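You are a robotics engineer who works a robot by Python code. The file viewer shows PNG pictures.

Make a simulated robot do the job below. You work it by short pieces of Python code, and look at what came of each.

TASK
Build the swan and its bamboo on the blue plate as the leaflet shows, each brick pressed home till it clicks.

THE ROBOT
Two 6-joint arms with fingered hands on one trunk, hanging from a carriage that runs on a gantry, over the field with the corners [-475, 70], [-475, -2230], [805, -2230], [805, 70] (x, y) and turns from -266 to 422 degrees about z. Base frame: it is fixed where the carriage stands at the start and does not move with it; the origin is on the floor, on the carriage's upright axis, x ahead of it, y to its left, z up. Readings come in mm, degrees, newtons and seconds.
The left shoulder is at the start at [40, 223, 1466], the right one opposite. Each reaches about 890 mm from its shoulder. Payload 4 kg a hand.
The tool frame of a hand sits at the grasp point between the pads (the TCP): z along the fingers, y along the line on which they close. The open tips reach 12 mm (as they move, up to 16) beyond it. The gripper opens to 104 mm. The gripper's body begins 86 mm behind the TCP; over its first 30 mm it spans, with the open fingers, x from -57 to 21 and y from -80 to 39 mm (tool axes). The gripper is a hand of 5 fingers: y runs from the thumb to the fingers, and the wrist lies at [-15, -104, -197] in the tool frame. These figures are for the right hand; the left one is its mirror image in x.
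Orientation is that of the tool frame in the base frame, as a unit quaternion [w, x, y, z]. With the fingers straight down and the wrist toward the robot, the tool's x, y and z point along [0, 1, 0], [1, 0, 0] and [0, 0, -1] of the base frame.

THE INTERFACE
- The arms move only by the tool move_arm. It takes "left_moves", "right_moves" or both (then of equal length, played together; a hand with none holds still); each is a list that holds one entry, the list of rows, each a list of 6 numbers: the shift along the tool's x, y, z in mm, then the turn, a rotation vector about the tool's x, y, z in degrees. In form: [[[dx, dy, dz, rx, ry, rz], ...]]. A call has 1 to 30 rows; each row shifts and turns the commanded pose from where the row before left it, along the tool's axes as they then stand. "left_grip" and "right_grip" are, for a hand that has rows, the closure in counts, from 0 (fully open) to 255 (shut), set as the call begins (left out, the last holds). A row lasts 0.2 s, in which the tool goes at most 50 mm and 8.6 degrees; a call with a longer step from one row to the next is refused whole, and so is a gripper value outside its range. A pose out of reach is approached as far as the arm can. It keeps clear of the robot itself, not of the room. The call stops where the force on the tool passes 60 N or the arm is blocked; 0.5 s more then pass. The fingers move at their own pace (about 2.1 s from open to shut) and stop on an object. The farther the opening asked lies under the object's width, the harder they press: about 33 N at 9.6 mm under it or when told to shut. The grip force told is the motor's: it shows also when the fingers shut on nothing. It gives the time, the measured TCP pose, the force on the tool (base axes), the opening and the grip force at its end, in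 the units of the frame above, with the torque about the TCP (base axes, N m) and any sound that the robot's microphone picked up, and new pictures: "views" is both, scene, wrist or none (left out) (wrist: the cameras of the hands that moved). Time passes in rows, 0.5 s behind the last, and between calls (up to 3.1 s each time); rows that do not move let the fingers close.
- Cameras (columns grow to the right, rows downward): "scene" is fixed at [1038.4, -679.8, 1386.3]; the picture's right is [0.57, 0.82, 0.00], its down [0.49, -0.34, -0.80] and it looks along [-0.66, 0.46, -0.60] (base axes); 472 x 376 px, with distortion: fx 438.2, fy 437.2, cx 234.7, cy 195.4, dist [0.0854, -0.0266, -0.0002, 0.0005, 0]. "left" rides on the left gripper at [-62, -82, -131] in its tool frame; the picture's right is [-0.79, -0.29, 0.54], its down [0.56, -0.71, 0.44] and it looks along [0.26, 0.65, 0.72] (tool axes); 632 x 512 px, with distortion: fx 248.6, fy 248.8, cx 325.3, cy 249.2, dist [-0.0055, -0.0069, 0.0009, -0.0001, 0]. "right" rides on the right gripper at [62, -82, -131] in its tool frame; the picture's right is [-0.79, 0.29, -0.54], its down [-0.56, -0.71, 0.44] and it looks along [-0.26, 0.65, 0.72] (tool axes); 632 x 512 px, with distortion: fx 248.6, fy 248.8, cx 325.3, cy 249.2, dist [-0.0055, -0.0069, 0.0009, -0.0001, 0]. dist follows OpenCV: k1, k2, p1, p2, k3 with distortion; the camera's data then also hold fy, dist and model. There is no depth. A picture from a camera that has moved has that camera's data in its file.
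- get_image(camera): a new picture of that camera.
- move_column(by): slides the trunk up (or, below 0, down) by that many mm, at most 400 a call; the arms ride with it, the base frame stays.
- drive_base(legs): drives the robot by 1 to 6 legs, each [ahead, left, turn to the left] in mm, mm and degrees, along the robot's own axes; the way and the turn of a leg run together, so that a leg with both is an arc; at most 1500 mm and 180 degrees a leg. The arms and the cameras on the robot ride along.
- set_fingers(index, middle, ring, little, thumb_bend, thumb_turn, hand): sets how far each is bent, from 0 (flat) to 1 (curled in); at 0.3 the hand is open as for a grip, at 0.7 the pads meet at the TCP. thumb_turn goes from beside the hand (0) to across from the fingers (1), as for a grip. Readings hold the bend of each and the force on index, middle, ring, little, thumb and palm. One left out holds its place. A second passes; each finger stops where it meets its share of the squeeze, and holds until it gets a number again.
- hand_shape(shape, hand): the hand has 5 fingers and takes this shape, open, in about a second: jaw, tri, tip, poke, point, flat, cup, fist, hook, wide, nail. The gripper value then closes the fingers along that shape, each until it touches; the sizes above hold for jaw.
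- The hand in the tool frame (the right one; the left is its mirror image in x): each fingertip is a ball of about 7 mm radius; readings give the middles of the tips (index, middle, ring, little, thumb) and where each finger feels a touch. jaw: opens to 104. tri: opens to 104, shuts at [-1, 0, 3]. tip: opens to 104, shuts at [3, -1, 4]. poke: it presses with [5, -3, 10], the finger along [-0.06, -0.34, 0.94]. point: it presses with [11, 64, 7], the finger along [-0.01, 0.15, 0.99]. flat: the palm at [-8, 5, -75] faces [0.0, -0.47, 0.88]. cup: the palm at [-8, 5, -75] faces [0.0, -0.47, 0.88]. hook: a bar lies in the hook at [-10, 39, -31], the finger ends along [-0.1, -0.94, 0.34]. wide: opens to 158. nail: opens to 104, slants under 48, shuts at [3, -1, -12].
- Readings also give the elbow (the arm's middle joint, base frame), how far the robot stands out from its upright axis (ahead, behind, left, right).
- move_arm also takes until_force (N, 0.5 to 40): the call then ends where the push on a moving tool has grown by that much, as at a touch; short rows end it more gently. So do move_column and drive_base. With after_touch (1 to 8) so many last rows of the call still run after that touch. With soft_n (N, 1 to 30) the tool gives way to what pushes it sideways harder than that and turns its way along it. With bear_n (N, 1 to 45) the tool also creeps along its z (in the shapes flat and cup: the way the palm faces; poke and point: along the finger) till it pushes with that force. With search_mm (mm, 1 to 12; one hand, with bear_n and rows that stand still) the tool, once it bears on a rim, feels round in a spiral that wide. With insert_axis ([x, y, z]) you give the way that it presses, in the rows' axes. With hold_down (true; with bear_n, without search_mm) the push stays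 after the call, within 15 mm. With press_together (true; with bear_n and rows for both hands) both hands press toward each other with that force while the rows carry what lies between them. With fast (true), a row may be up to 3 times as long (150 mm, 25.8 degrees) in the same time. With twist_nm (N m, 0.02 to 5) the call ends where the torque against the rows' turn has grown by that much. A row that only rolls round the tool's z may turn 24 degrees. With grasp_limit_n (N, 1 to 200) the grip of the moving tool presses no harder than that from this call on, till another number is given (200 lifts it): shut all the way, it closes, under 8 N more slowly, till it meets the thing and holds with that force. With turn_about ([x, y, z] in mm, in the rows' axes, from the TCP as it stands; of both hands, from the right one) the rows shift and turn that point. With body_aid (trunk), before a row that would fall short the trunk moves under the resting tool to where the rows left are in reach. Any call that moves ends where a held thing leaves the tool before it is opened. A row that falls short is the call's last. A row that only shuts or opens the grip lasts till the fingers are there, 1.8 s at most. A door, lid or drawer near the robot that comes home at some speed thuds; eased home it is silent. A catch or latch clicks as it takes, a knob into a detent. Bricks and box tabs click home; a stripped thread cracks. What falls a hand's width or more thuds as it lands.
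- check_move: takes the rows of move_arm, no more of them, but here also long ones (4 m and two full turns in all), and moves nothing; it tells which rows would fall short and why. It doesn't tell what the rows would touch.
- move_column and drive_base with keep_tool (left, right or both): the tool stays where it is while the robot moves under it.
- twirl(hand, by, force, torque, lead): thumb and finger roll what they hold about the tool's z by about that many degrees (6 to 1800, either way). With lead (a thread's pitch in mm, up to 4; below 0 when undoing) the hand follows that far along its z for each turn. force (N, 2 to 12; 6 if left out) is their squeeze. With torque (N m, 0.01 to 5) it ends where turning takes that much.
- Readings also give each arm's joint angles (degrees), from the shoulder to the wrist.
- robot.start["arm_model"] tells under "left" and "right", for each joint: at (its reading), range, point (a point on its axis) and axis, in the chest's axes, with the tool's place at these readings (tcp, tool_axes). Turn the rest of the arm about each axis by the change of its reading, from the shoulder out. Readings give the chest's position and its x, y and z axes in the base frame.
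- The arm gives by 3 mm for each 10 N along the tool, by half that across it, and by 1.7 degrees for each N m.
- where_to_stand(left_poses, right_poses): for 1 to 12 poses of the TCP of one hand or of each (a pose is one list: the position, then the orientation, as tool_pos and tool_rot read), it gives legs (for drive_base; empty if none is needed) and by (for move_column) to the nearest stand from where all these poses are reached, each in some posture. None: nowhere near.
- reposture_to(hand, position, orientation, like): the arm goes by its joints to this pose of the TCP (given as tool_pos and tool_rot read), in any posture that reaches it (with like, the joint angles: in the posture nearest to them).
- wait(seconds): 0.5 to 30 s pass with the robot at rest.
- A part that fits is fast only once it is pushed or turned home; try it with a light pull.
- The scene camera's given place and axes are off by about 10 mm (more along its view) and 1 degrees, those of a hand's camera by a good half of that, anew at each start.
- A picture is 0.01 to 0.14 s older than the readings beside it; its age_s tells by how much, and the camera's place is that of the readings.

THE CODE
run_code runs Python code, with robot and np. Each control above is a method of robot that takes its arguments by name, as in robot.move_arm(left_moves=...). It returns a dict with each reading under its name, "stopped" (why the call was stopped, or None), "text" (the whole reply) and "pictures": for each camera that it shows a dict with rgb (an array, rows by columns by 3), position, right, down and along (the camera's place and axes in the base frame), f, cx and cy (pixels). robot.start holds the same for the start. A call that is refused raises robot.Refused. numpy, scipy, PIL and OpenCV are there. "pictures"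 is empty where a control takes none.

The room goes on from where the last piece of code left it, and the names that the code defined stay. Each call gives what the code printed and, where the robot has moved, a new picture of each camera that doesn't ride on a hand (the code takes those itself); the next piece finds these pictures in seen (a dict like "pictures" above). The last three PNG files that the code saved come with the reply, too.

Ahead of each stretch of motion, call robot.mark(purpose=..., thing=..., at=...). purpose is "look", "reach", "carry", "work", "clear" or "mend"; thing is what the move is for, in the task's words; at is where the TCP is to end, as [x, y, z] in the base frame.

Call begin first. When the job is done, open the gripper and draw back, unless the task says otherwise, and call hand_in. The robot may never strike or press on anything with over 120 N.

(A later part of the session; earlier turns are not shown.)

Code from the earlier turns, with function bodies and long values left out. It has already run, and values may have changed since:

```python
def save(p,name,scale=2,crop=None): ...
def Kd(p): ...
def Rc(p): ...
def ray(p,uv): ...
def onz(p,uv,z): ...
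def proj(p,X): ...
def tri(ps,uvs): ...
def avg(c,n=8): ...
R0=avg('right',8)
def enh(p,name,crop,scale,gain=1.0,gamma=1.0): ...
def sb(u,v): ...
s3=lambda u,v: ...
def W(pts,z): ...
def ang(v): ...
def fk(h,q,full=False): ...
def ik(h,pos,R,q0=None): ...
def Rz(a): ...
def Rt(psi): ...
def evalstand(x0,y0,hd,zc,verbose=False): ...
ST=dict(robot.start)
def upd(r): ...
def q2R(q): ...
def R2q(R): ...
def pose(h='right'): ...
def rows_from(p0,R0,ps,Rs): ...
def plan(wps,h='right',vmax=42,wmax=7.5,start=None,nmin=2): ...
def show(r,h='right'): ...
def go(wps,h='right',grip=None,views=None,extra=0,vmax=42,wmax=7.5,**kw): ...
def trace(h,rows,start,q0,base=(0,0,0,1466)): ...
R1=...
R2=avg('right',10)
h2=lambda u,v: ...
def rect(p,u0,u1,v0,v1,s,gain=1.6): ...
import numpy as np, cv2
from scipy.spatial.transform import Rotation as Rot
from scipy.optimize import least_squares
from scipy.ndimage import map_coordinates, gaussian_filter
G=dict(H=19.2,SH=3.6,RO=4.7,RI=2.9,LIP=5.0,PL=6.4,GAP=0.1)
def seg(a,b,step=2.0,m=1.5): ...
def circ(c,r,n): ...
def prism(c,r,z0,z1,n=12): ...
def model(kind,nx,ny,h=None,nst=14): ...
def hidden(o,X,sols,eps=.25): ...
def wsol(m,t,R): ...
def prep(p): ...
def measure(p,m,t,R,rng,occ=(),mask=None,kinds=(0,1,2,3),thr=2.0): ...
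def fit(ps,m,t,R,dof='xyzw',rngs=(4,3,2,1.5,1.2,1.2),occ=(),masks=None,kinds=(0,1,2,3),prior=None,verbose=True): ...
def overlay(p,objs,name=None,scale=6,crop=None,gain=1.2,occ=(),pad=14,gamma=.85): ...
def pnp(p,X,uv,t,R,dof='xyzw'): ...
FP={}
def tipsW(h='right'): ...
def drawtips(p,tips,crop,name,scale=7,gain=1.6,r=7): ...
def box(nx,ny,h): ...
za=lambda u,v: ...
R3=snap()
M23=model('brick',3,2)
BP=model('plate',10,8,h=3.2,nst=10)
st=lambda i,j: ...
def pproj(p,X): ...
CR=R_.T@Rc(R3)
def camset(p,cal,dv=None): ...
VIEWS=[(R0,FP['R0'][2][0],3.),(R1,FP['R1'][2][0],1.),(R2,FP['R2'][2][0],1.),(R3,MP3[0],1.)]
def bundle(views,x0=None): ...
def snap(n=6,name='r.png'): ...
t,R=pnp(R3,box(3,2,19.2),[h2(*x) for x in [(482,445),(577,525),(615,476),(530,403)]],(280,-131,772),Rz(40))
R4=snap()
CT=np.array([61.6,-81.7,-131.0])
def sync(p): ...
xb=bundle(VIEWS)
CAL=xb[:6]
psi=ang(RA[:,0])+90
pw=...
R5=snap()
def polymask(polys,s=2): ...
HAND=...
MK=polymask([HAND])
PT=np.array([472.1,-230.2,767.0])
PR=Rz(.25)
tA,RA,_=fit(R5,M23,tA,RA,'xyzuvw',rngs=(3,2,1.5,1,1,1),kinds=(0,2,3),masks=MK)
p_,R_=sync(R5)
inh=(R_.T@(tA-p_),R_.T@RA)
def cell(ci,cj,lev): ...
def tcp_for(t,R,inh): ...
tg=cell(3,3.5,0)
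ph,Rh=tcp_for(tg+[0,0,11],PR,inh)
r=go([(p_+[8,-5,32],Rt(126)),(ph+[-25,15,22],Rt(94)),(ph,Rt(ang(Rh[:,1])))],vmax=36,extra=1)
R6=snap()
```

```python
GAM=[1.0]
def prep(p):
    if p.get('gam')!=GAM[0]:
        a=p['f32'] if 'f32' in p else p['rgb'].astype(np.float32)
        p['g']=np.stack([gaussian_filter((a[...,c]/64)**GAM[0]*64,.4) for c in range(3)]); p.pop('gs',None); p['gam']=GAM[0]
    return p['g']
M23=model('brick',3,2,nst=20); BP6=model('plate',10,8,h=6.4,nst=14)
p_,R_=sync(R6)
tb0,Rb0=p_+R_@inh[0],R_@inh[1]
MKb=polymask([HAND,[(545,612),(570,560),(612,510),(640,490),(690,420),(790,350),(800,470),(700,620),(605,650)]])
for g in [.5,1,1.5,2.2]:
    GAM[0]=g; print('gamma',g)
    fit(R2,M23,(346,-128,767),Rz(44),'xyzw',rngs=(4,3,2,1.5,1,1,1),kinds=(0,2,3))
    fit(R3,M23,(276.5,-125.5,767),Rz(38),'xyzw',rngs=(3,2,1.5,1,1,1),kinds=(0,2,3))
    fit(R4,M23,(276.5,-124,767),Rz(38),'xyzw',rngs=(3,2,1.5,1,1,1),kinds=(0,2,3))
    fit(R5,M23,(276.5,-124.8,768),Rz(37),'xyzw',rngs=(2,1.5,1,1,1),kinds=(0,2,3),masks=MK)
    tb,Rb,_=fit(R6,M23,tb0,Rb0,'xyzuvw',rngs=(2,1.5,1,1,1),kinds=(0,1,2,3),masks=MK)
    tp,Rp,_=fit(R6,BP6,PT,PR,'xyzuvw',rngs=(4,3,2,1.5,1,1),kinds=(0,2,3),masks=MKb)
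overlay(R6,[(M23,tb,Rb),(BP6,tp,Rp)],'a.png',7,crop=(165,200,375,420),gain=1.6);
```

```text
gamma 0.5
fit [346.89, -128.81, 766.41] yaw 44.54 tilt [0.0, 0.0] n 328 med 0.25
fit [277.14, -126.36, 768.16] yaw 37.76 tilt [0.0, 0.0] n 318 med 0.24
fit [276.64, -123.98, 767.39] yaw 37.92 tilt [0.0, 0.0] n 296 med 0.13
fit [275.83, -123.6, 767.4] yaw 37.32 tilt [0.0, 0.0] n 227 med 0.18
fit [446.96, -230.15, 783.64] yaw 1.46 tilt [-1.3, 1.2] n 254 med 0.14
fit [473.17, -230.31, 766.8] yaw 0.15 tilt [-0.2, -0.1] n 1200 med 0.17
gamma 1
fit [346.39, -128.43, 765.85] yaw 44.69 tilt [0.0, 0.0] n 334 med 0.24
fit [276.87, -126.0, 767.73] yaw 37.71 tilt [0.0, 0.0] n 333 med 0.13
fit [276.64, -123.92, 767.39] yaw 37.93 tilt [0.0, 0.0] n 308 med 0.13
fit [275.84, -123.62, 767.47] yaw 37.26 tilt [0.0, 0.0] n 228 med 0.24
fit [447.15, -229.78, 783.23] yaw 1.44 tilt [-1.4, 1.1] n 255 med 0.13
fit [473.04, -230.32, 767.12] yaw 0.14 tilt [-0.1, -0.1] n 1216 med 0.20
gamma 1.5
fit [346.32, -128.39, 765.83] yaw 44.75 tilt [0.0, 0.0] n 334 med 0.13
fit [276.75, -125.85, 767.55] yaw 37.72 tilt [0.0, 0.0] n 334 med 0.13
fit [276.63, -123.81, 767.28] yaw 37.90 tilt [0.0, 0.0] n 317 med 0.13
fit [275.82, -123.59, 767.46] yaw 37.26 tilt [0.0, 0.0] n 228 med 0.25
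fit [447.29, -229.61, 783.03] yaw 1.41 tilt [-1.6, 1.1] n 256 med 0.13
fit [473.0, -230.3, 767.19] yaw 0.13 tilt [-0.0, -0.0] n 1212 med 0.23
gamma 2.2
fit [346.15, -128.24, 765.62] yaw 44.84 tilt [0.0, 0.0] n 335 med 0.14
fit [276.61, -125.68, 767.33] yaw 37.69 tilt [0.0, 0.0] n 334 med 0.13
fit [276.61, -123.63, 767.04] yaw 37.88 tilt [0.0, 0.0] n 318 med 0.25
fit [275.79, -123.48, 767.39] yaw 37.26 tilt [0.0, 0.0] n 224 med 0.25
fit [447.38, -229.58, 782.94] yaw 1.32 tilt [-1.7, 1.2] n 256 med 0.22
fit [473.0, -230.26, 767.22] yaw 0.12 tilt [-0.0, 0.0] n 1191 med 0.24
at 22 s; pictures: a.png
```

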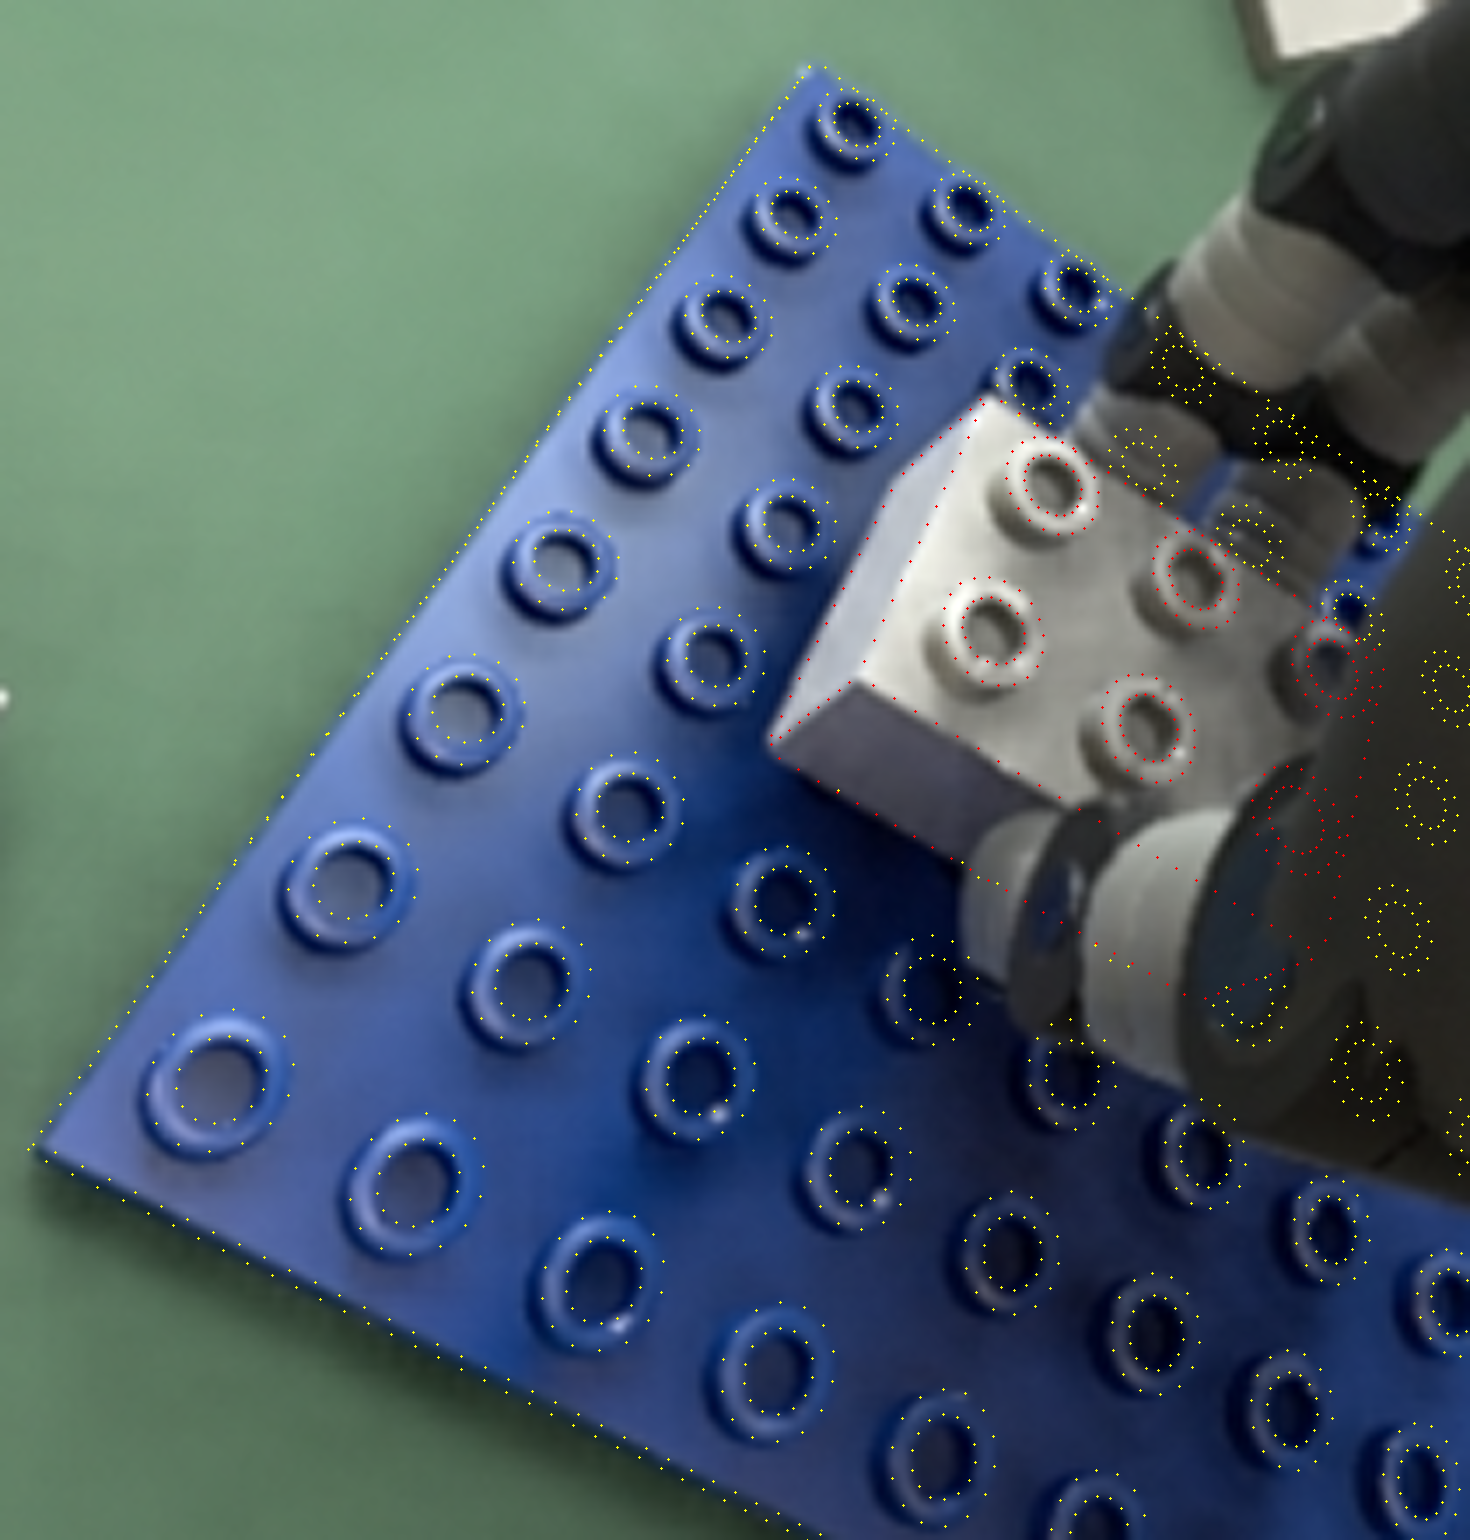

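```python
GAM[0]=1.2
keys=['SH','RO','RI','GAP','H']
obs=[(R3,np.array([276.8,-125.9,767.5]),37.7,None),(R4,np.array([276.6,-123.9,767.3]),37.9,None),(R5,np.array([275.8,-123.6,767.4]),37.3,MK)]
def modP(g):
    G.update(g); return model('brick',3,2,nst=20)
G0=dict(G)
for it in range(4):
    m=modP({}); Ms=[measure(p,m,t,Rz(y),1.2,mask=k) for p,t,y,k in obs]
    g0={k:G[k] for k in keys}; D=[]
    for k in keys:
        d=modP({**g0,k:g0[k]+1e-4})['P']; 
        if len(d)!=len(m['P']): d=modP({**g0,k:g0[k]-1e-4})['P']; D.append((m['P']-d)/1e-4)
        else: D.append((d-m['P'])/1e-4)
    G.update(g0)
    def f(x):
        Pm=m['P']+sum(a*d for a,d in zip(x[:5],D))
        return np.concatenate([((pproj(p,Pm[q['i']]@Rz(y+x[8+4*k]).T+t+x[5+4*k:8+4*k])-q['uv'])*q['n']).sum(1)*q['w'] for k,((p,t,y,_),q) in enumerate(zip(obs,Ms))])
    s=least_squares(f,np.zeros(17),loss='cauchy',f_scale=.3)
    for a,k in zip(s.x,keys): G[k]+=a
    obs=[(p,t+s.x[5+4*k:8+4*k],y+s.x[8+4*k],mk) for k,(p,t,y,mk) in enumerate(obs)]
    print({k:round(G[k],2) for k in keys},[(o[1].round(1).tolist(),round(o[2],1)) for o in obs],np.median(abs(s.fun)))
M23=model('brick',3,2,nst=20)
for p,t,y,mk in obs: fit(p,M23,t,Rz(y),'xyzuvw',rngs=(1.5,1,1,1),masks=mk)
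tb,Rb,_=fit(R6,M23,tb0,Rb0,'xyzuvw',rngs=(2,1.5,1,1,1),masks=MK)
tb,Rb,_=fit(R6,M23,tb,Rz(1),'xyzw',rngs=(2,1.5,1,1,1),masks=MK)
overlay(R6,[(M23,tb,Rb)],'a.png',12,gain=1.5);
```

```text
{'SH': np.float64(4.22), 'RO': np.float64(4.61), 'RI': np.float64(2.85), 'GAP': np.float64(0.23), 'H': np.float64(18.73)} [([277.2, -126.4, 768.5], np.float64(37.7)), ([276.6, -124.2, 768.1], np.float64(37.9)), ([275.8, -123.6, 767.6], np.float64(37.3))] 0.12868113041008972
{'SH': np.float64(4.25), 'RO': np.float64(4.6), 'RI': np.float64(2.85), 'GAP': np.float64(0.23), 'H': np.float64(18.7)} [([277.2, -126.4, 768.5], np.float64(37.7)), ([276.6, -124.3, 768.1], np.float64(37.9)), ([275.8, -123.6, 767.6], np.float64(37.2))] 0.12217501902949254
{'SH': np.float64(4.25), 'RO': np.float64(4.61), 'RI': np.float64(2.85), 'GAP': np.float64(0.23), 'H': np.float64(18.7)} [([277.2, -126.4, 768.5], np.float64(37.7)), ([276.6, -124.3, 768.1], np.float64(37.9)), ([275.8, -123.6, 767.6], np.float64(37.2))] 0.1433097667368153
{'SH': np.float64(4.25), 'RO': np.float64(4.6), 'RI': np.float64(2.85), 'GAP': np.float64(0.23), 'H': np.float64(18.69)} [([277.2, -126.4, 768.5], np.float64(37.7)), ([276.6, -124.3, 768.1], np.float64(37.9)), ([275.8, -123.6, 767.6], np.float64(37.3))] 0.14148994089096426
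fit [277.03, -126.1, 768.35] yaw 37.62 tilt [0.2, -0.5] n 352 med 0.12
fit [276.5, -123.94, 767.85] yaw 37.92 tilt [0.4, -0.4] n 345 med 0.12
fit [276.36, -124.32, 768.31] yaw 36.88 tilt [-1.2, 0.5] n 250 med 0.13
fit [446.92, -230.0, 783.78] yaw 1.52 tilt [-1.3, 0.9] n 251 med 0.12
fit [446.68, -229.12, 782.91] yaw 2.10 tilt [0.0, 0.0] n 255 med 0.14
at 22 s; pictures: a.png
```

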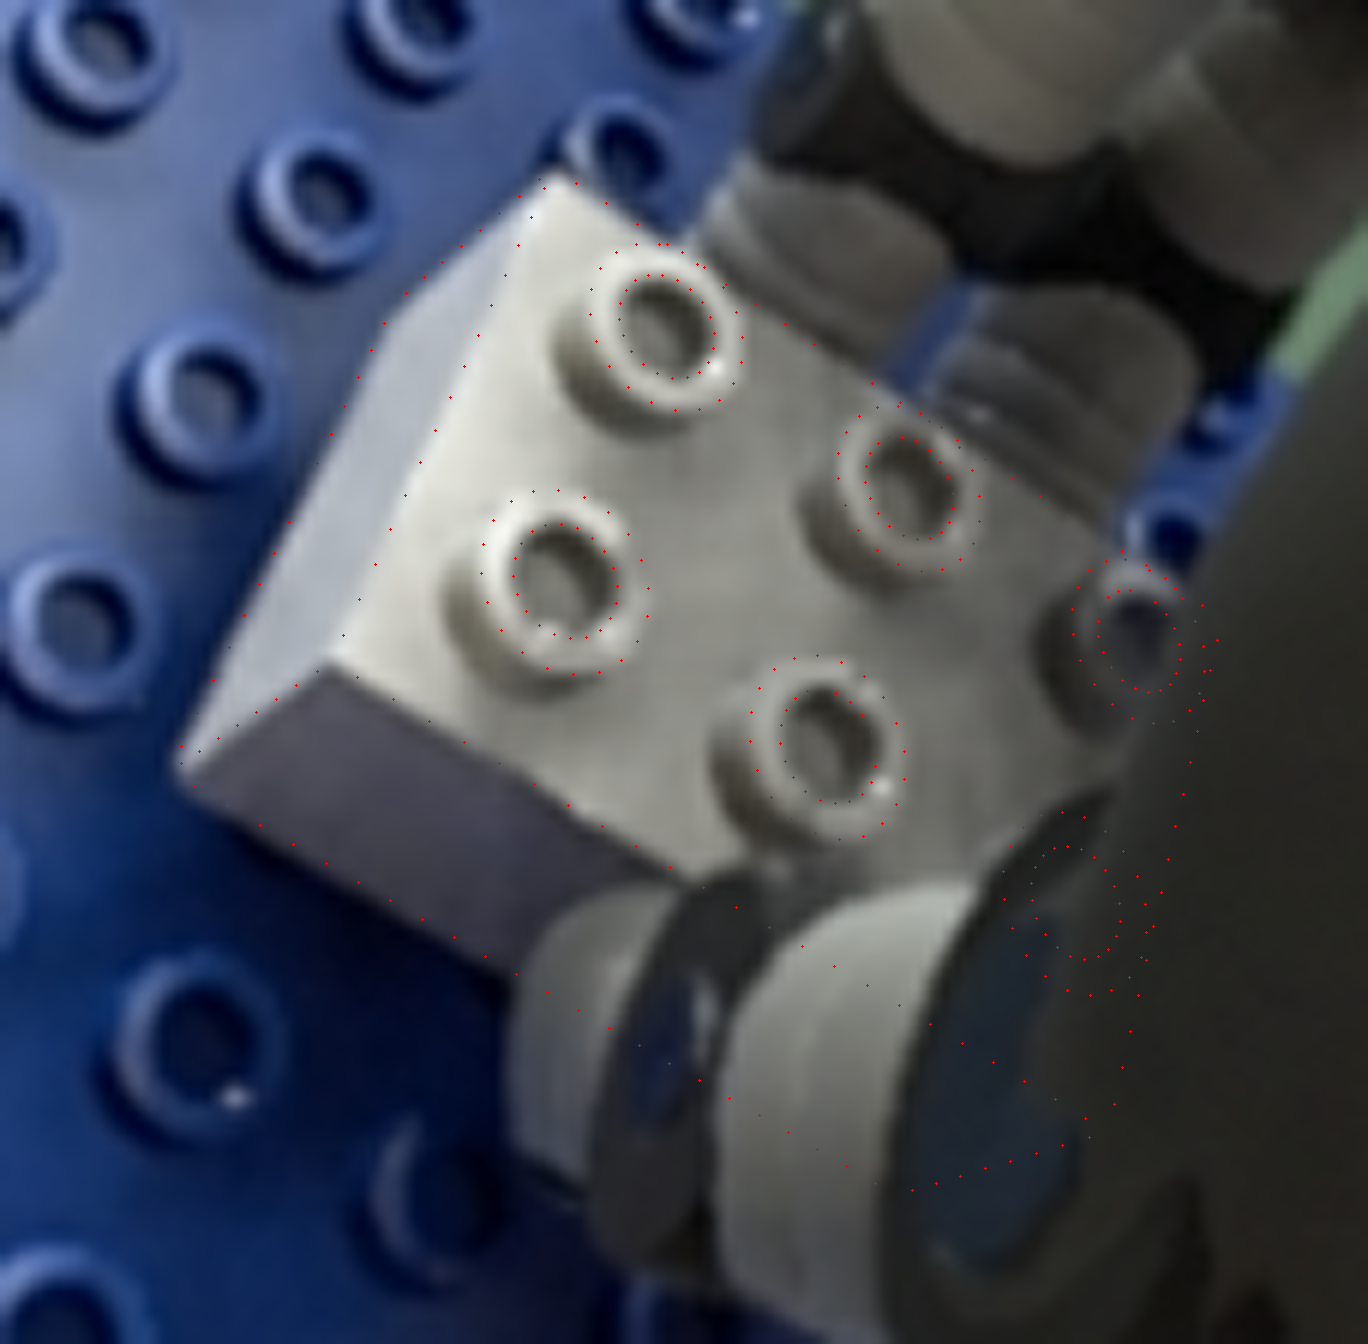

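```python
G.update(SH=4.3,RO=4.6,RI=2.85,GAP=.22,H=18.9)
M23=model('brick',3,2,nst=20); BP6=model('plate',10,8,h=5.9,nst=14)
def cell(ci,cj,lev,tp=None,Rp=None):
    tp=PT if tp is None else tp; Rp=PR if Rp is None else Rp
    return tp+Rp@np.array([(ci-4.5)*16,(cj-3.5)*16,5.9+lev])
tb,Rb,_=fit(R6,M23,tb0,Rb0,'xyzuvw',rngs=(2,1.5,1,1,1),masks=MK)
tp,Rp,_=fit(R6,BP6,PT,PR,'xyzuvw',rngs=(4,3,2,1.5,1,1),kinds=(0,2,3),masks=MKb)
p_,R_=sync(R6); inh=(R_.T@(tb-p_),R_.T@Rb); print('in hand',inh[0])
tg=cell(3,3.5,0,tp,Rp); print('target',tg,'delta',tg-tb)
ph,Rh=tcp_for(tg+[0,0,6],Rp,inh); print(ph-p_)
robot.mark(purpose='carry',thing='first white 2x3 brick',at=list(map(float,ph)))
r=go([(ph,Rh)],vmax=5)
robot.mark(purpose='work',thing='first white 2x3 brick',at=list(map(float,ph-[0,0,6])))
r=upd(robot.move_arm(right_moves=[[[0]*6]*2],bear_n=30,search_mm=3)); show(r)
R7=snap(name=None)
tb,Rb,_=fit(R7,M23,tg,Rp,'xyzuvw',rngs=(3,2,1.5,1,1,1),masks=MK)
tp,Rp,_=fit(R7,BP6,tp,Rp,'xyzuvw',rngs=(4,3,2,1.5,1,1),kinds=(0,2,3),masks=MKb)
print('brick - target',tb-cell(3,3.5,0,tp,Rp))
overlay(R7,[(M23,tb,Rb),(BP6,tp,Rp)],'a.png',7,crop=(195,220,375,400),gain=1.6);
```

```text
fit [447.04, -229.74, 783.27] yaw 1.51 tilt [-1.4, 0.7] n 250 med 0.12
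fit [473.04, -230.29, 767.2] yaw 0.14 tilt [-0.2, -0.2] n 1236 med 0.20
in hand [-0.4  1.3 16.3]
target [ 449.  -230.4  773. ] delta [  2.   -0.6 -10.2]
[ 2.3 -0.9 -4.3]
t 23.1 stopped None | pos [ 447.4 -232.1  797.2] psi 89.88 zax [-0.022, 0.016, -1.0] F [1.2, -1.2, -0.5] T [-0.01, -0.01, -0.01] w 22.8 gf 33.0 ff [16.2, 14.0, 0.0, 0.0, 30.0, 0.0]
   > right joints allow a turn about the tool's z of: [140.0, -130.0]
   > stops so far: 1
t 40.0 stopped None | pos [ 446.5 -231.   792.1] psi 89.84 zax [-0.046, -0.052, -0.998] F [0.0, 1.0, 4.2] T [0.12, 0.03, 0.03] w 22.8 gf 33.5 ff [28.0, 15.3, 0.0, 0.0, 32.1, 0.1]
   > right joints allow a turn about the tool's z of: [140.0, -120.0]
   > the right tool went since the first touch: [-1.9, 0.8, -2.9]
   > stops so far: 1
fit [453.55, -221.99, 760.97] yaw -3.96 tilt [-6.7, -12.3] n 172 med 0.29
fit [474.55, -228.74, 762.23] yaw 0.77 tilt [0.2, -0.0] n 437 med 0.21
brick - target [ 3.   7.1 -7.2]
at 40 s; pictures: scene, a.png
```

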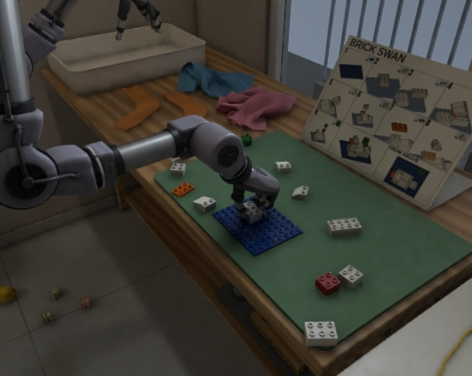

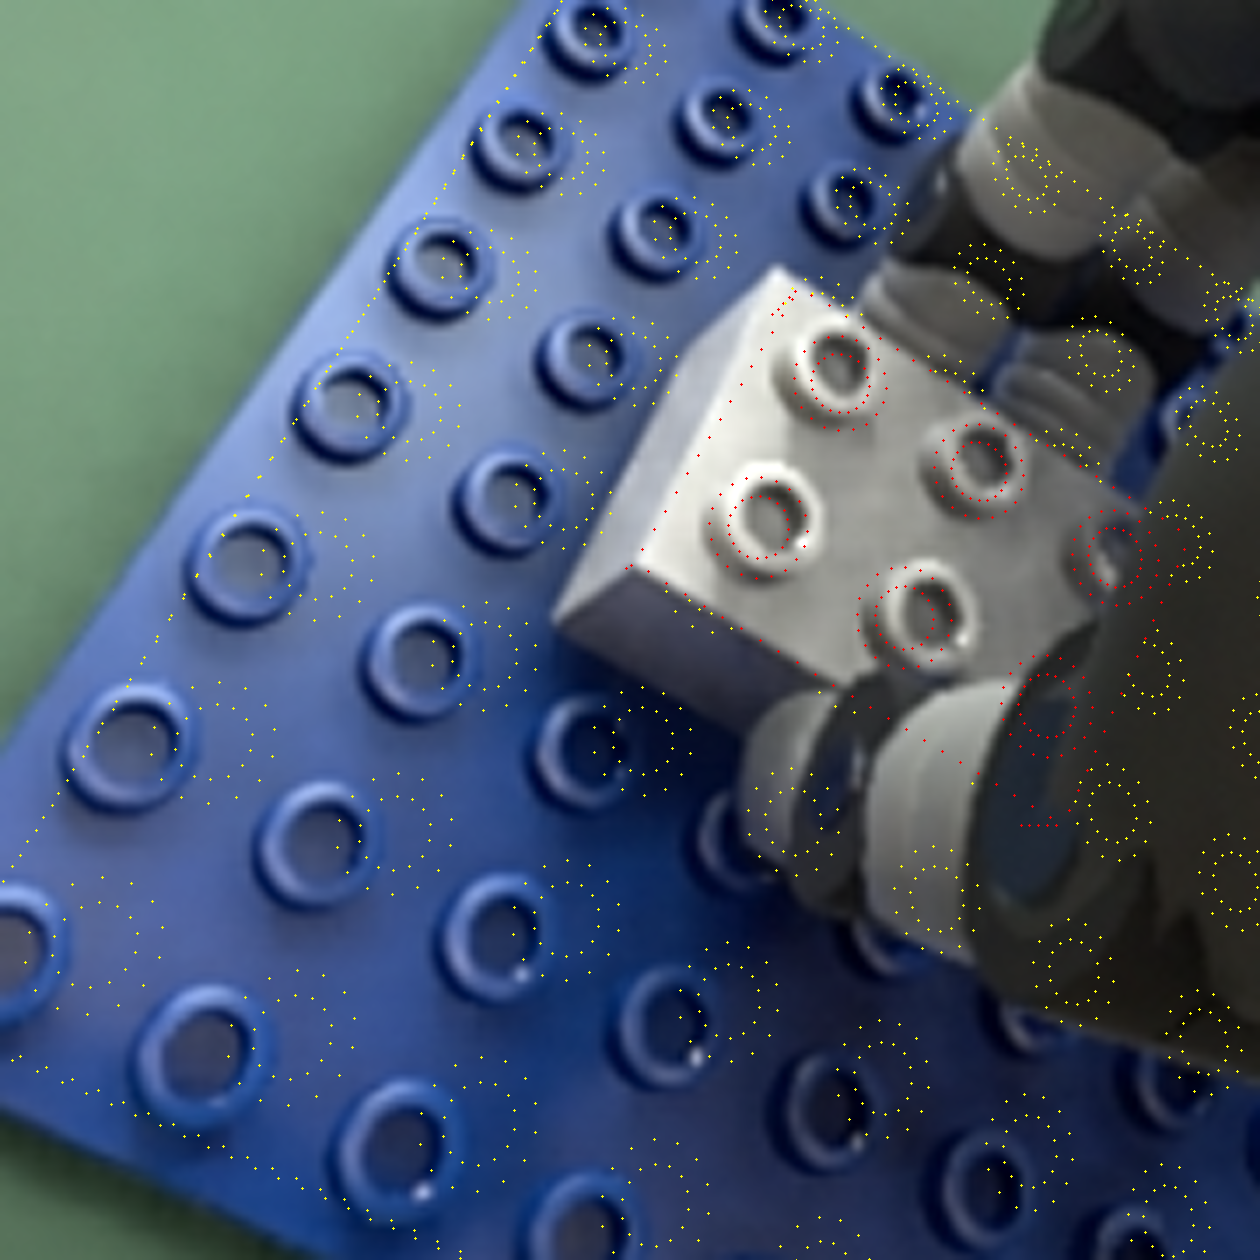

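```python
print(r['text'])
z7=lambda u,v,c=(195,220),s=7:[c[0]+(u+.5)/s-.5,c[1]+(v+.5)/s-.5]
st=lambda i,j:[(i-4.5)*16,(j-3.5)*16,5.9+G['SH']]
t,R=pnp(R7,[st(0,1),st(0,2),st(0,3),st(0,4),st(1,0),st(1,1),st(1,2),st(2,0),st(2,1),st(3,1)],[z7(*x) for x in [(135,742),(250,562),(353,402),(443,264),(205,1052),(318,840),(422,658),(403,1145),(498,932),(675,1022)]],PT,PR)
tp,Rp,_=fit(R7,BP6,t,R,'xyzuvw',rngs=(2,1.5,1,1),kinds=(0,2,3),masks=MKb)
tb,Rb=pnp(R7,[[-24,-16,0],[-24,-16,19],[-24,16,19],[-24,16,0],[-16,-8,23.2],[0,-8,23.2],[-16,8,23.2],[0,8,23.2]],[z7(*x) for x in [(552,620),(632,563),(778,265),(680,360),(775,512),(928,610),(845,362),(985,455)]],tg,PR,'xyzuvw')
tb,Rb,_=fit(R7,M23,tb,Rb,'xyzuvw',rngs=(2,1.5,1,1,1),masks=MK)
print('brick - target',tb-cell(3,3.5,0,tp,Rp)); print(sync(R7)[0],R7['tcp'][1][:,2]*57.3)
overlay(R7,[(M23,tb,Rb),(BP6,tp,Rp)],'a.png',7,crop=(195,220,375,400),gain=1.6);
S3=avg('scene',8); fit(S3,BP,*FP['S0'][:2],'xyw',rngs=(2,1.5,1),kinds=(0,)); print(FP['S0'][0])
enh(S3,'b.png',(200,170,310,260),10,1.5)
```

```text
t: 40.0
left_tool_pos: [-141.6, -185.6, 1019.4]
left_tool_rot: [0.0, -0.004, 1.0, 0.0]
left_wrist_force: [0.2, -0.1, 0.6]
left_mean force: [0.0, -0.07, -0.02]
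left_wrist_torque: [0.02, -0.01, -0.02]
left_width: 103.6
left_grip_force: 0.0
left_shape: jaw
left_bend: [0.3, 0.3, 0.3, 0.3, 0.3, 0.98]
left_finger forces: [0.1, 0.1, 0.0, 0.0, 0.1, 0.1]
left_fingertips: [[-11.3, 58.6, 3.1], [9.7, 59.7, 4.4], [31.4, 58.4, 0.4], [55.1, 55.1, -18.4], [0.3, -59.1, 1.5]]
left_joint angles: [-1.0, 3.4, 0.0, 134.9, 2.6, -96.9, 2.6]
left_elbow: [-103.7, -534.9, 1020.9]
right_tool_pos: [446.5, -231.0, 792.1]
right_tool_rot: [-0.023, 0.002, 0.999, -0.026]
right_wrist_force: [0.0, 1.0, 4.2]
right_mean force: [0.11, -0.57, 7.97]
right_wrist_torque: [0.12, 0.03, 0.03]
right_width: 22.8
right_grip_force: 33.5
right_shape: tri
right_bend: [0.62, 0.62, 1.0, 1.0, 0.58, 1.0]
right_finger forces: [28.0, 15.3, 0.0, 0.0, 32.1, 0.1]
right_fingertips: [[6.2, 17.5, 2.8], [-9.7, 17.8, 2.7], [-27.3, -5.2, -65.1], [-42.5, -7.4, -71.4], [-0.9, -22.1, 3.8]]
right_touch: [[5.6, 14.8, 5.3], [-9.4, 14.7, 3.7], -, -, [-0.7, -17.6, 4.0]]
right_joint angles: [-18.4, 9.3, 0.0, 106.5, 9.2, -53.7, 3.9]
right_elbow: [419.5, -634.9, 1036.4]
right joints allow a turn about the tool's z of: [140.0, -120.0]
the right tool went since the first touch: [-1.9, 0.8, -2.9]
trunk travel left (down, up): [-539.0, 261.0]
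robot x, y, heading: [137.2, -599.2, 90.4]
stands out: [491.0, 94.0, 342.0, 375.0]
chest position: [139.1, -599.4, 1367.6]
chest axes: [[-0.0051, 1.0, 0.0003], [-1.0, -0.0051, 0.0], [0.0, -0.0003, 1.0]]
stops so far: 1
fit [470.23, -233.71, 766.57] yaw -0.49 tilt [-0.0, -0.2] n 1218 med 0.18
fit [446.2, -233.33, 773.74] yaw -0.20 tilt [0.6, 1.1] n 238 med 0.13
brick - target [-0.   0.2  1.3]
[ 446.2 -232.7  789.7] [ -2.6  -2.9 -57.2]
fit [460.71, -222.28, 757.98] yaw -0.32 tilt [0.0, 0.0] n 264 med 0.12
[ 461.9 -220.2  758. ]
at 40 s; pictures: a.png, b.png
```

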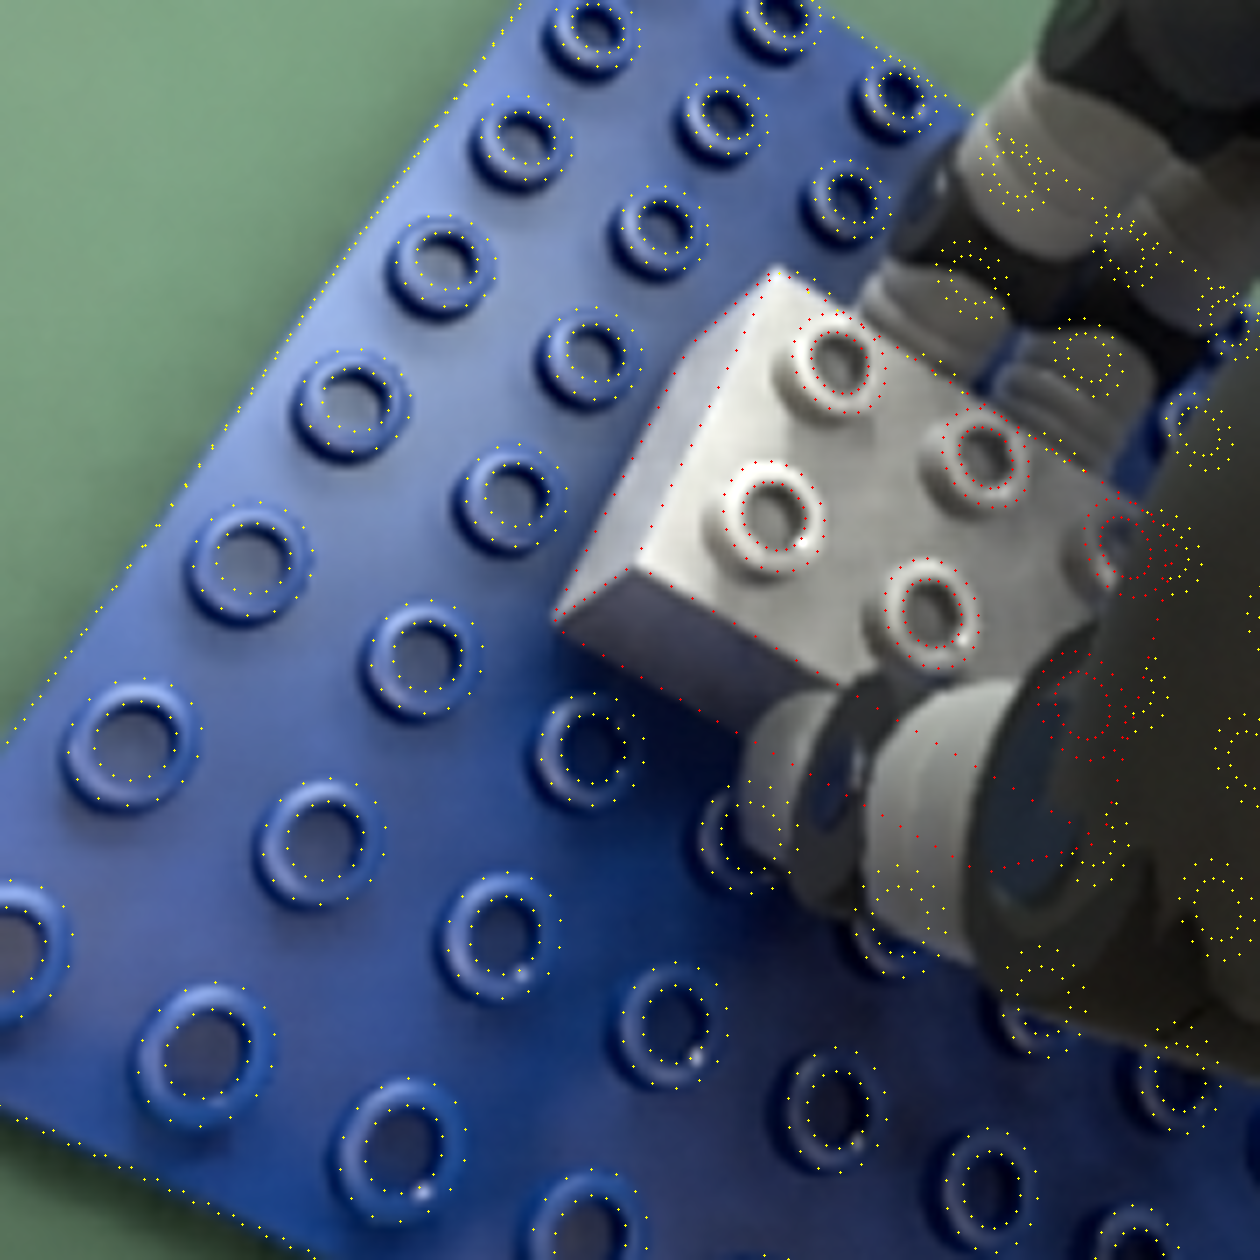

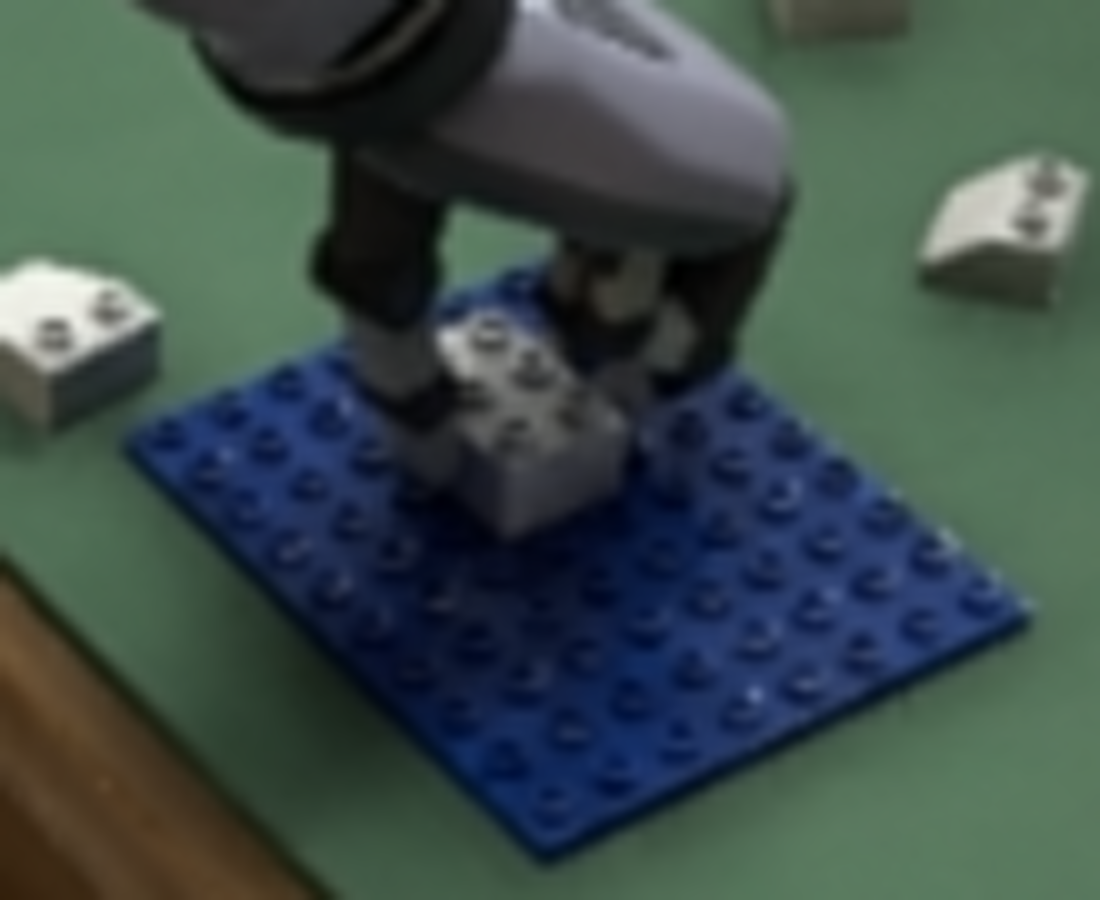

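```python
p_,R_=pose()
ax=(R_.T@np.array([0,0,-1.])).tolist()
r=upd(robot.move_arm(right_moves=[[[0]*6]*6],bear_n=28,insert_axis=ax)); show(r); print(ST['right_fingertips'],ST.get('right_touch'),ST.get('right_mean force'))
R8=snap(name=None)
tp,Rp,_=fit(R8,BP6,tp,Rp,'xyzuvw',rngs=(4,3,2,1.5,1,1),kinds=(0,2,3),masks=MKb)
tb,Rb,_=fit(R8,M23,cell(3,3.5,0,tp,Rp),Rp,'xyzuvw',rngs=(2,1.5,1,1,1),masks=MK)
print('brick - target',tb-cell(3,3.5,0,tp,Rp))
overlay(R8,[(M23,tb,Rb),(BP6,tp,Rp)],'a.png',7,crop=(195,220,375,400),gain=1.6);
```

```text
t 41.3 stopped None | pos [ 446.2 -230.4  790.1] psi 89.72 zax [-0.046, -0.048, -0.998] F [-3.6, -5.9, 26.7] T [-0.09, 0.09, 0.06] w 23.7 gf 33.1 ff [31.9, 14.2, 0.0, 0.0, 41.2, 0.1]
   > right joints allow a turn about the tool's z of: [150.0, -130.0]
   > stops so far: 1
[[7.4, 17.1, 2.3], [-10.4, 16.8, 2.5], [-27.3, -5.2, -65.1], [-42.5, -7.4, -71.4], [-1.0, -22.7, 3.4]] [[4.9, 14.7, 7.1], [-9.9, 12.5, 1.2], None, None, [-1.5, -19.6, 3.8]] [-3.37, -4.97, 24.11]
fit [471.04, -232.07, 766.86] yaw -0.51 tilt [0.1, -0.2] n 1216 med 0.19
fit [447.75, -229.92, 771.42] yaw 0.16 tilt [-1.0, -3.1] n 180 med 0.29
brick - target [ 0.7  2.  -1.4]
at 41 s; pictures: scene, a.png
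```

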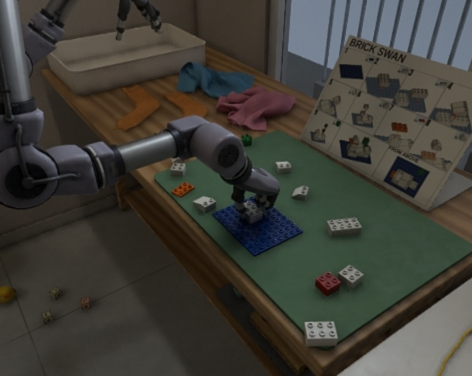

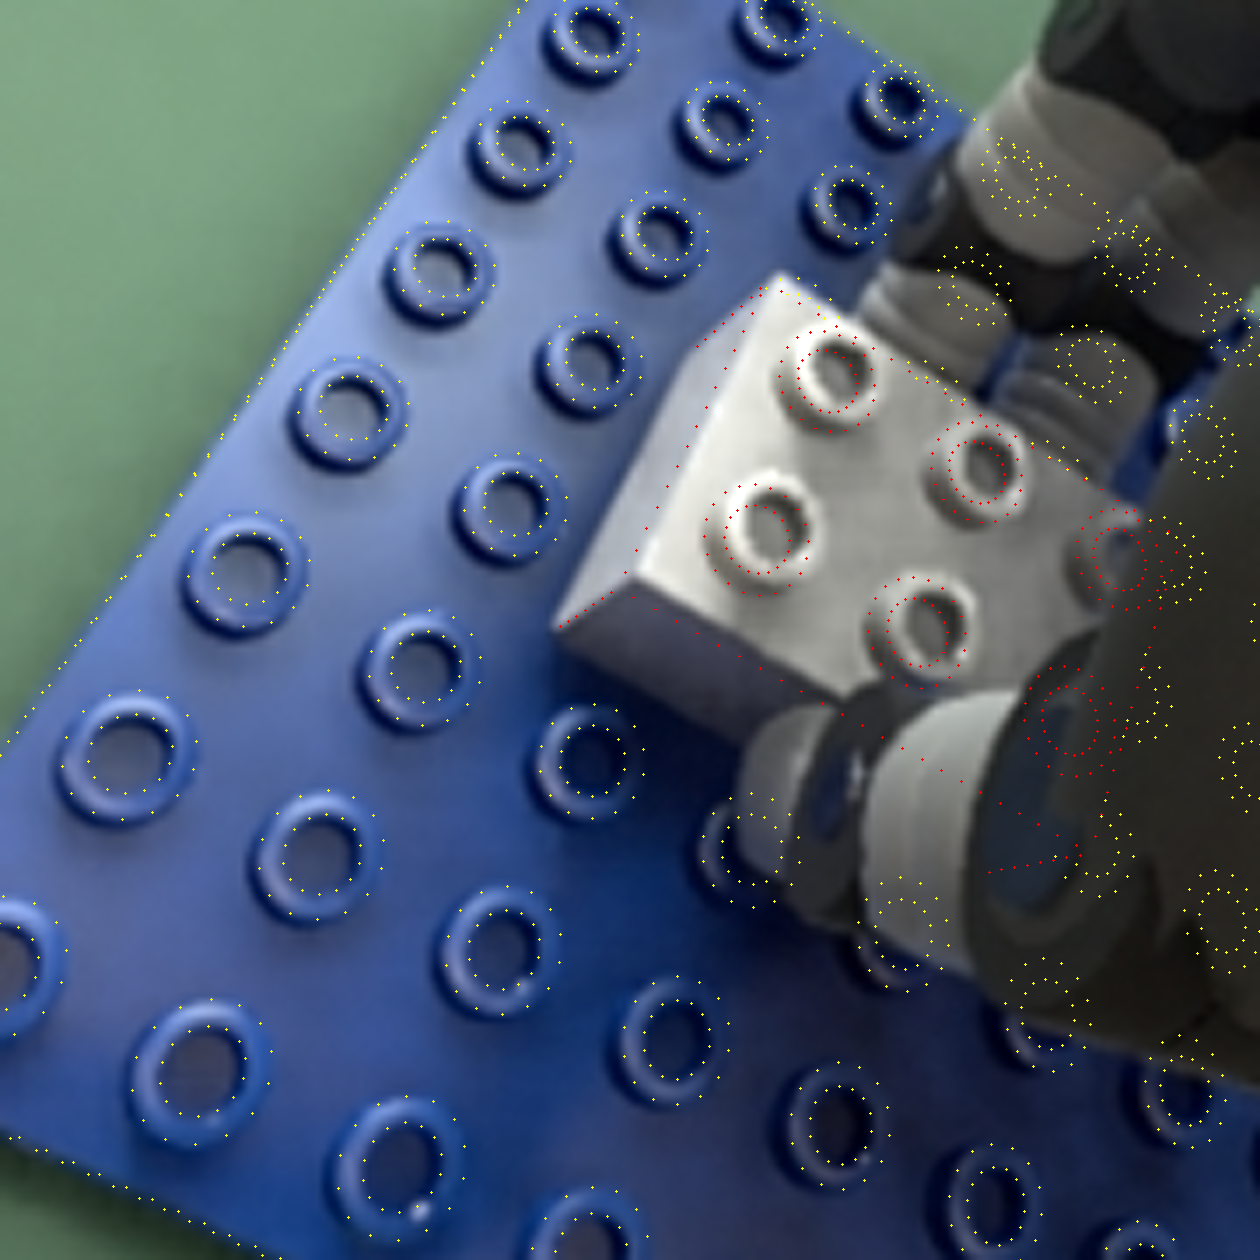

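```python
tb,Rb=pnp(R8,[[-24,-16,0],[-24,-16,19],[-24,16,19],[-24,16,0],[-16,-8,23.2],[0,-8,23.2],[-16,8,23.2],[0,8,23.2]],[z7(*x) for x in [(552,628),(632,575),(780,272),(682,366),(773,524),(928,622),(843,370),(985,465)]],tg,PR,'xyzuvw')
tb,Rb,_=fit(R8,M23,tb,Rb,'xyzuvw',rngs=(2,1.5,1,1,1),masks=MK)
print('brick - target',tb-cell(3,3.5,0,tp,Rp)); p_,R_=sync(R8); print(p_, R_.T@(tb-p_))
PT,PR=tp*1,Rz(ang(Rp[:,0]))
robot.mark(purpose='mend',thing='first white 2x3 brick',at=list(map(float,tb+[0,0,19])))
r=upd(robot.move_arm(right_moves=[[[0]*6]],right_grip=160)); show(r)
r=go([(tb+[0,0,19],Rt(90+ang(Rp[:,0])))],vmax=5)
r=upd(robot.move_arm(right_moves=[[[0]*6]],right_grip=255)); show(r); print(ST['right_fingertips'],ST.get('right_touch'))
robot.mark(purpose='work',thing='first white 2x3 brick',at=list(map(float,tb+[0,0,17])))
r=upd(robot.move_arm(right_moves=[[[0]*6]*6],bear_n=28)); show(r); print(ST['right_fingertips'],ST.get('right_touch'),ST.get('right_mean force'))
R9=snap(name=None)
def check(p,m,tg_fn,maskb=None,maskp=None,Rm=None):
    tp,Rp,_=fit(p,BP6,PT,PR,'xyzuvw',rngs=(5,4,3,2,1.5,1,1),kinds=(0,2,3),masks=MKb if maskp is None else maskp)
    tg=tg_fn(tp,Rp)
    tb,Rb,_=fit(p,m,tg+[0,0,.5],Rp if Rm is None else Rp@Rm,'xyzuvw',rngs=(2,1.5,1,1,1),masks=MK if maskb is None else maskb)
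    print('brick - target',tb-tg); return tp,Rp,tb,Rb
tp,Rp,tb,Rb=check(R9,M23,lambda a,b:cell(3,3.5,0,a,b))
overlay(R9,[(M23,tb,Rb),(BP6,tp,Rp)],'a.png',7,crop=(195,220,375,400),gain=1.6);
```

```text
fit [447.06, -231.69, 774.1] yaw -0.36 tilt [0.6, 1.0] n 234 med 0.12
brick - target [0.  0.2 1.3]
[ 446.9 -229.9  789.1] [-0.9 -1.1 15. ]
t 43.7 stopped None | pos [ 446.3 -229.6  792.7] psi 89.71 zax [-0.044, -0.046, -0.998] F [0.4, -0.4, 2.3] T [0.04, -0.03, 0.0] w 41.7 gf 0.1 ff [0.0, 1.4, 0.0, 0.1, 0.1, 0.1]
   > right joints allow a turn about the tool's z of: [140.0, -120.0]
   > stops so far: 1
t 44.6 stopped None | pos [ 445.1 -229.6  789. ] psi 90.0 zax [-0.002, -0.008, -1.0] F [-3.9, -1.4, 20.2] T [-0.41, 0.03, 0.07] w 41.7 gf 10.0 ff [1.2, 6.7, 0.0, 0.0, 23.6, 0.0]
   > right joints allow a turn about the tool's z of: [150.0, -130.0]
   > stops so far: 1
t 45.3 stopped None | pos [ 444.9 -229.8  789.1] psi 90.12 zax [-0.004, -0.008, -1.0] F [-4.6, -2.4, 20.1] T [-0.33, 0.1, 0.16] w 33.8 gf 32.4 ff [16.2, 14.1, 0.0, 0.0, 43.8, 0.1]
   > right joints allow a turn about the tool's z of: [150.0, -130.0]
   > stops so far: 1
[[8.0, 23.4, 3.5], [-10.3, 27.9, 3.8], [-26.6, -6.8, -62.4], [-42.3, -8.7, -68.3], [-0.1, -27.4, 3.3]] [[5.8, 24.8, 11.3], [-13.5, 26.4, 11.6], None, None, [-0.3, -28.9, 9.7]]
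t 46.7 stopped None | pos [ 444.9 -229.3  789. ] psi 90.12 zax [-0.004, -0.008, -1.0] F [-4.3, -3.2, 26.9] T [-0.46, 0.07, 0.12] w 32.7 gf 33.3 ff [18.0, 13.3, 0.1, 0.0, 44.6, 0.0]
   > right joints allow a turn about the tool's z of: [150.0, -130.0]
   > stops so far: 1
[[8.0, 23.4, 3.5], [-10.3, 27.9, 3.8], [-27.2, -4.1, -65.7], [-43.3, -6.7, -69.7], [-0.1, -27.4, 3.3]] [[5.5, 24.1, 11.1], [-13.9, 25.6, 11.0], None, None, [0.2, -29.0, 9.3]] [-4.16, -3.26, 27.19]
fit [472.0, -232.7, 766.3] yaw -0.59 tilt [-0.0, -0.0] n 1199 med 0.18
fit [448.05, -232.2, 773.5] yaw -0.34 tilt [0.5, 0.9] n 237 med 0.12
brick - target [0.  0.3 1.3]
at 47 s; pictures: scene, a.png
```

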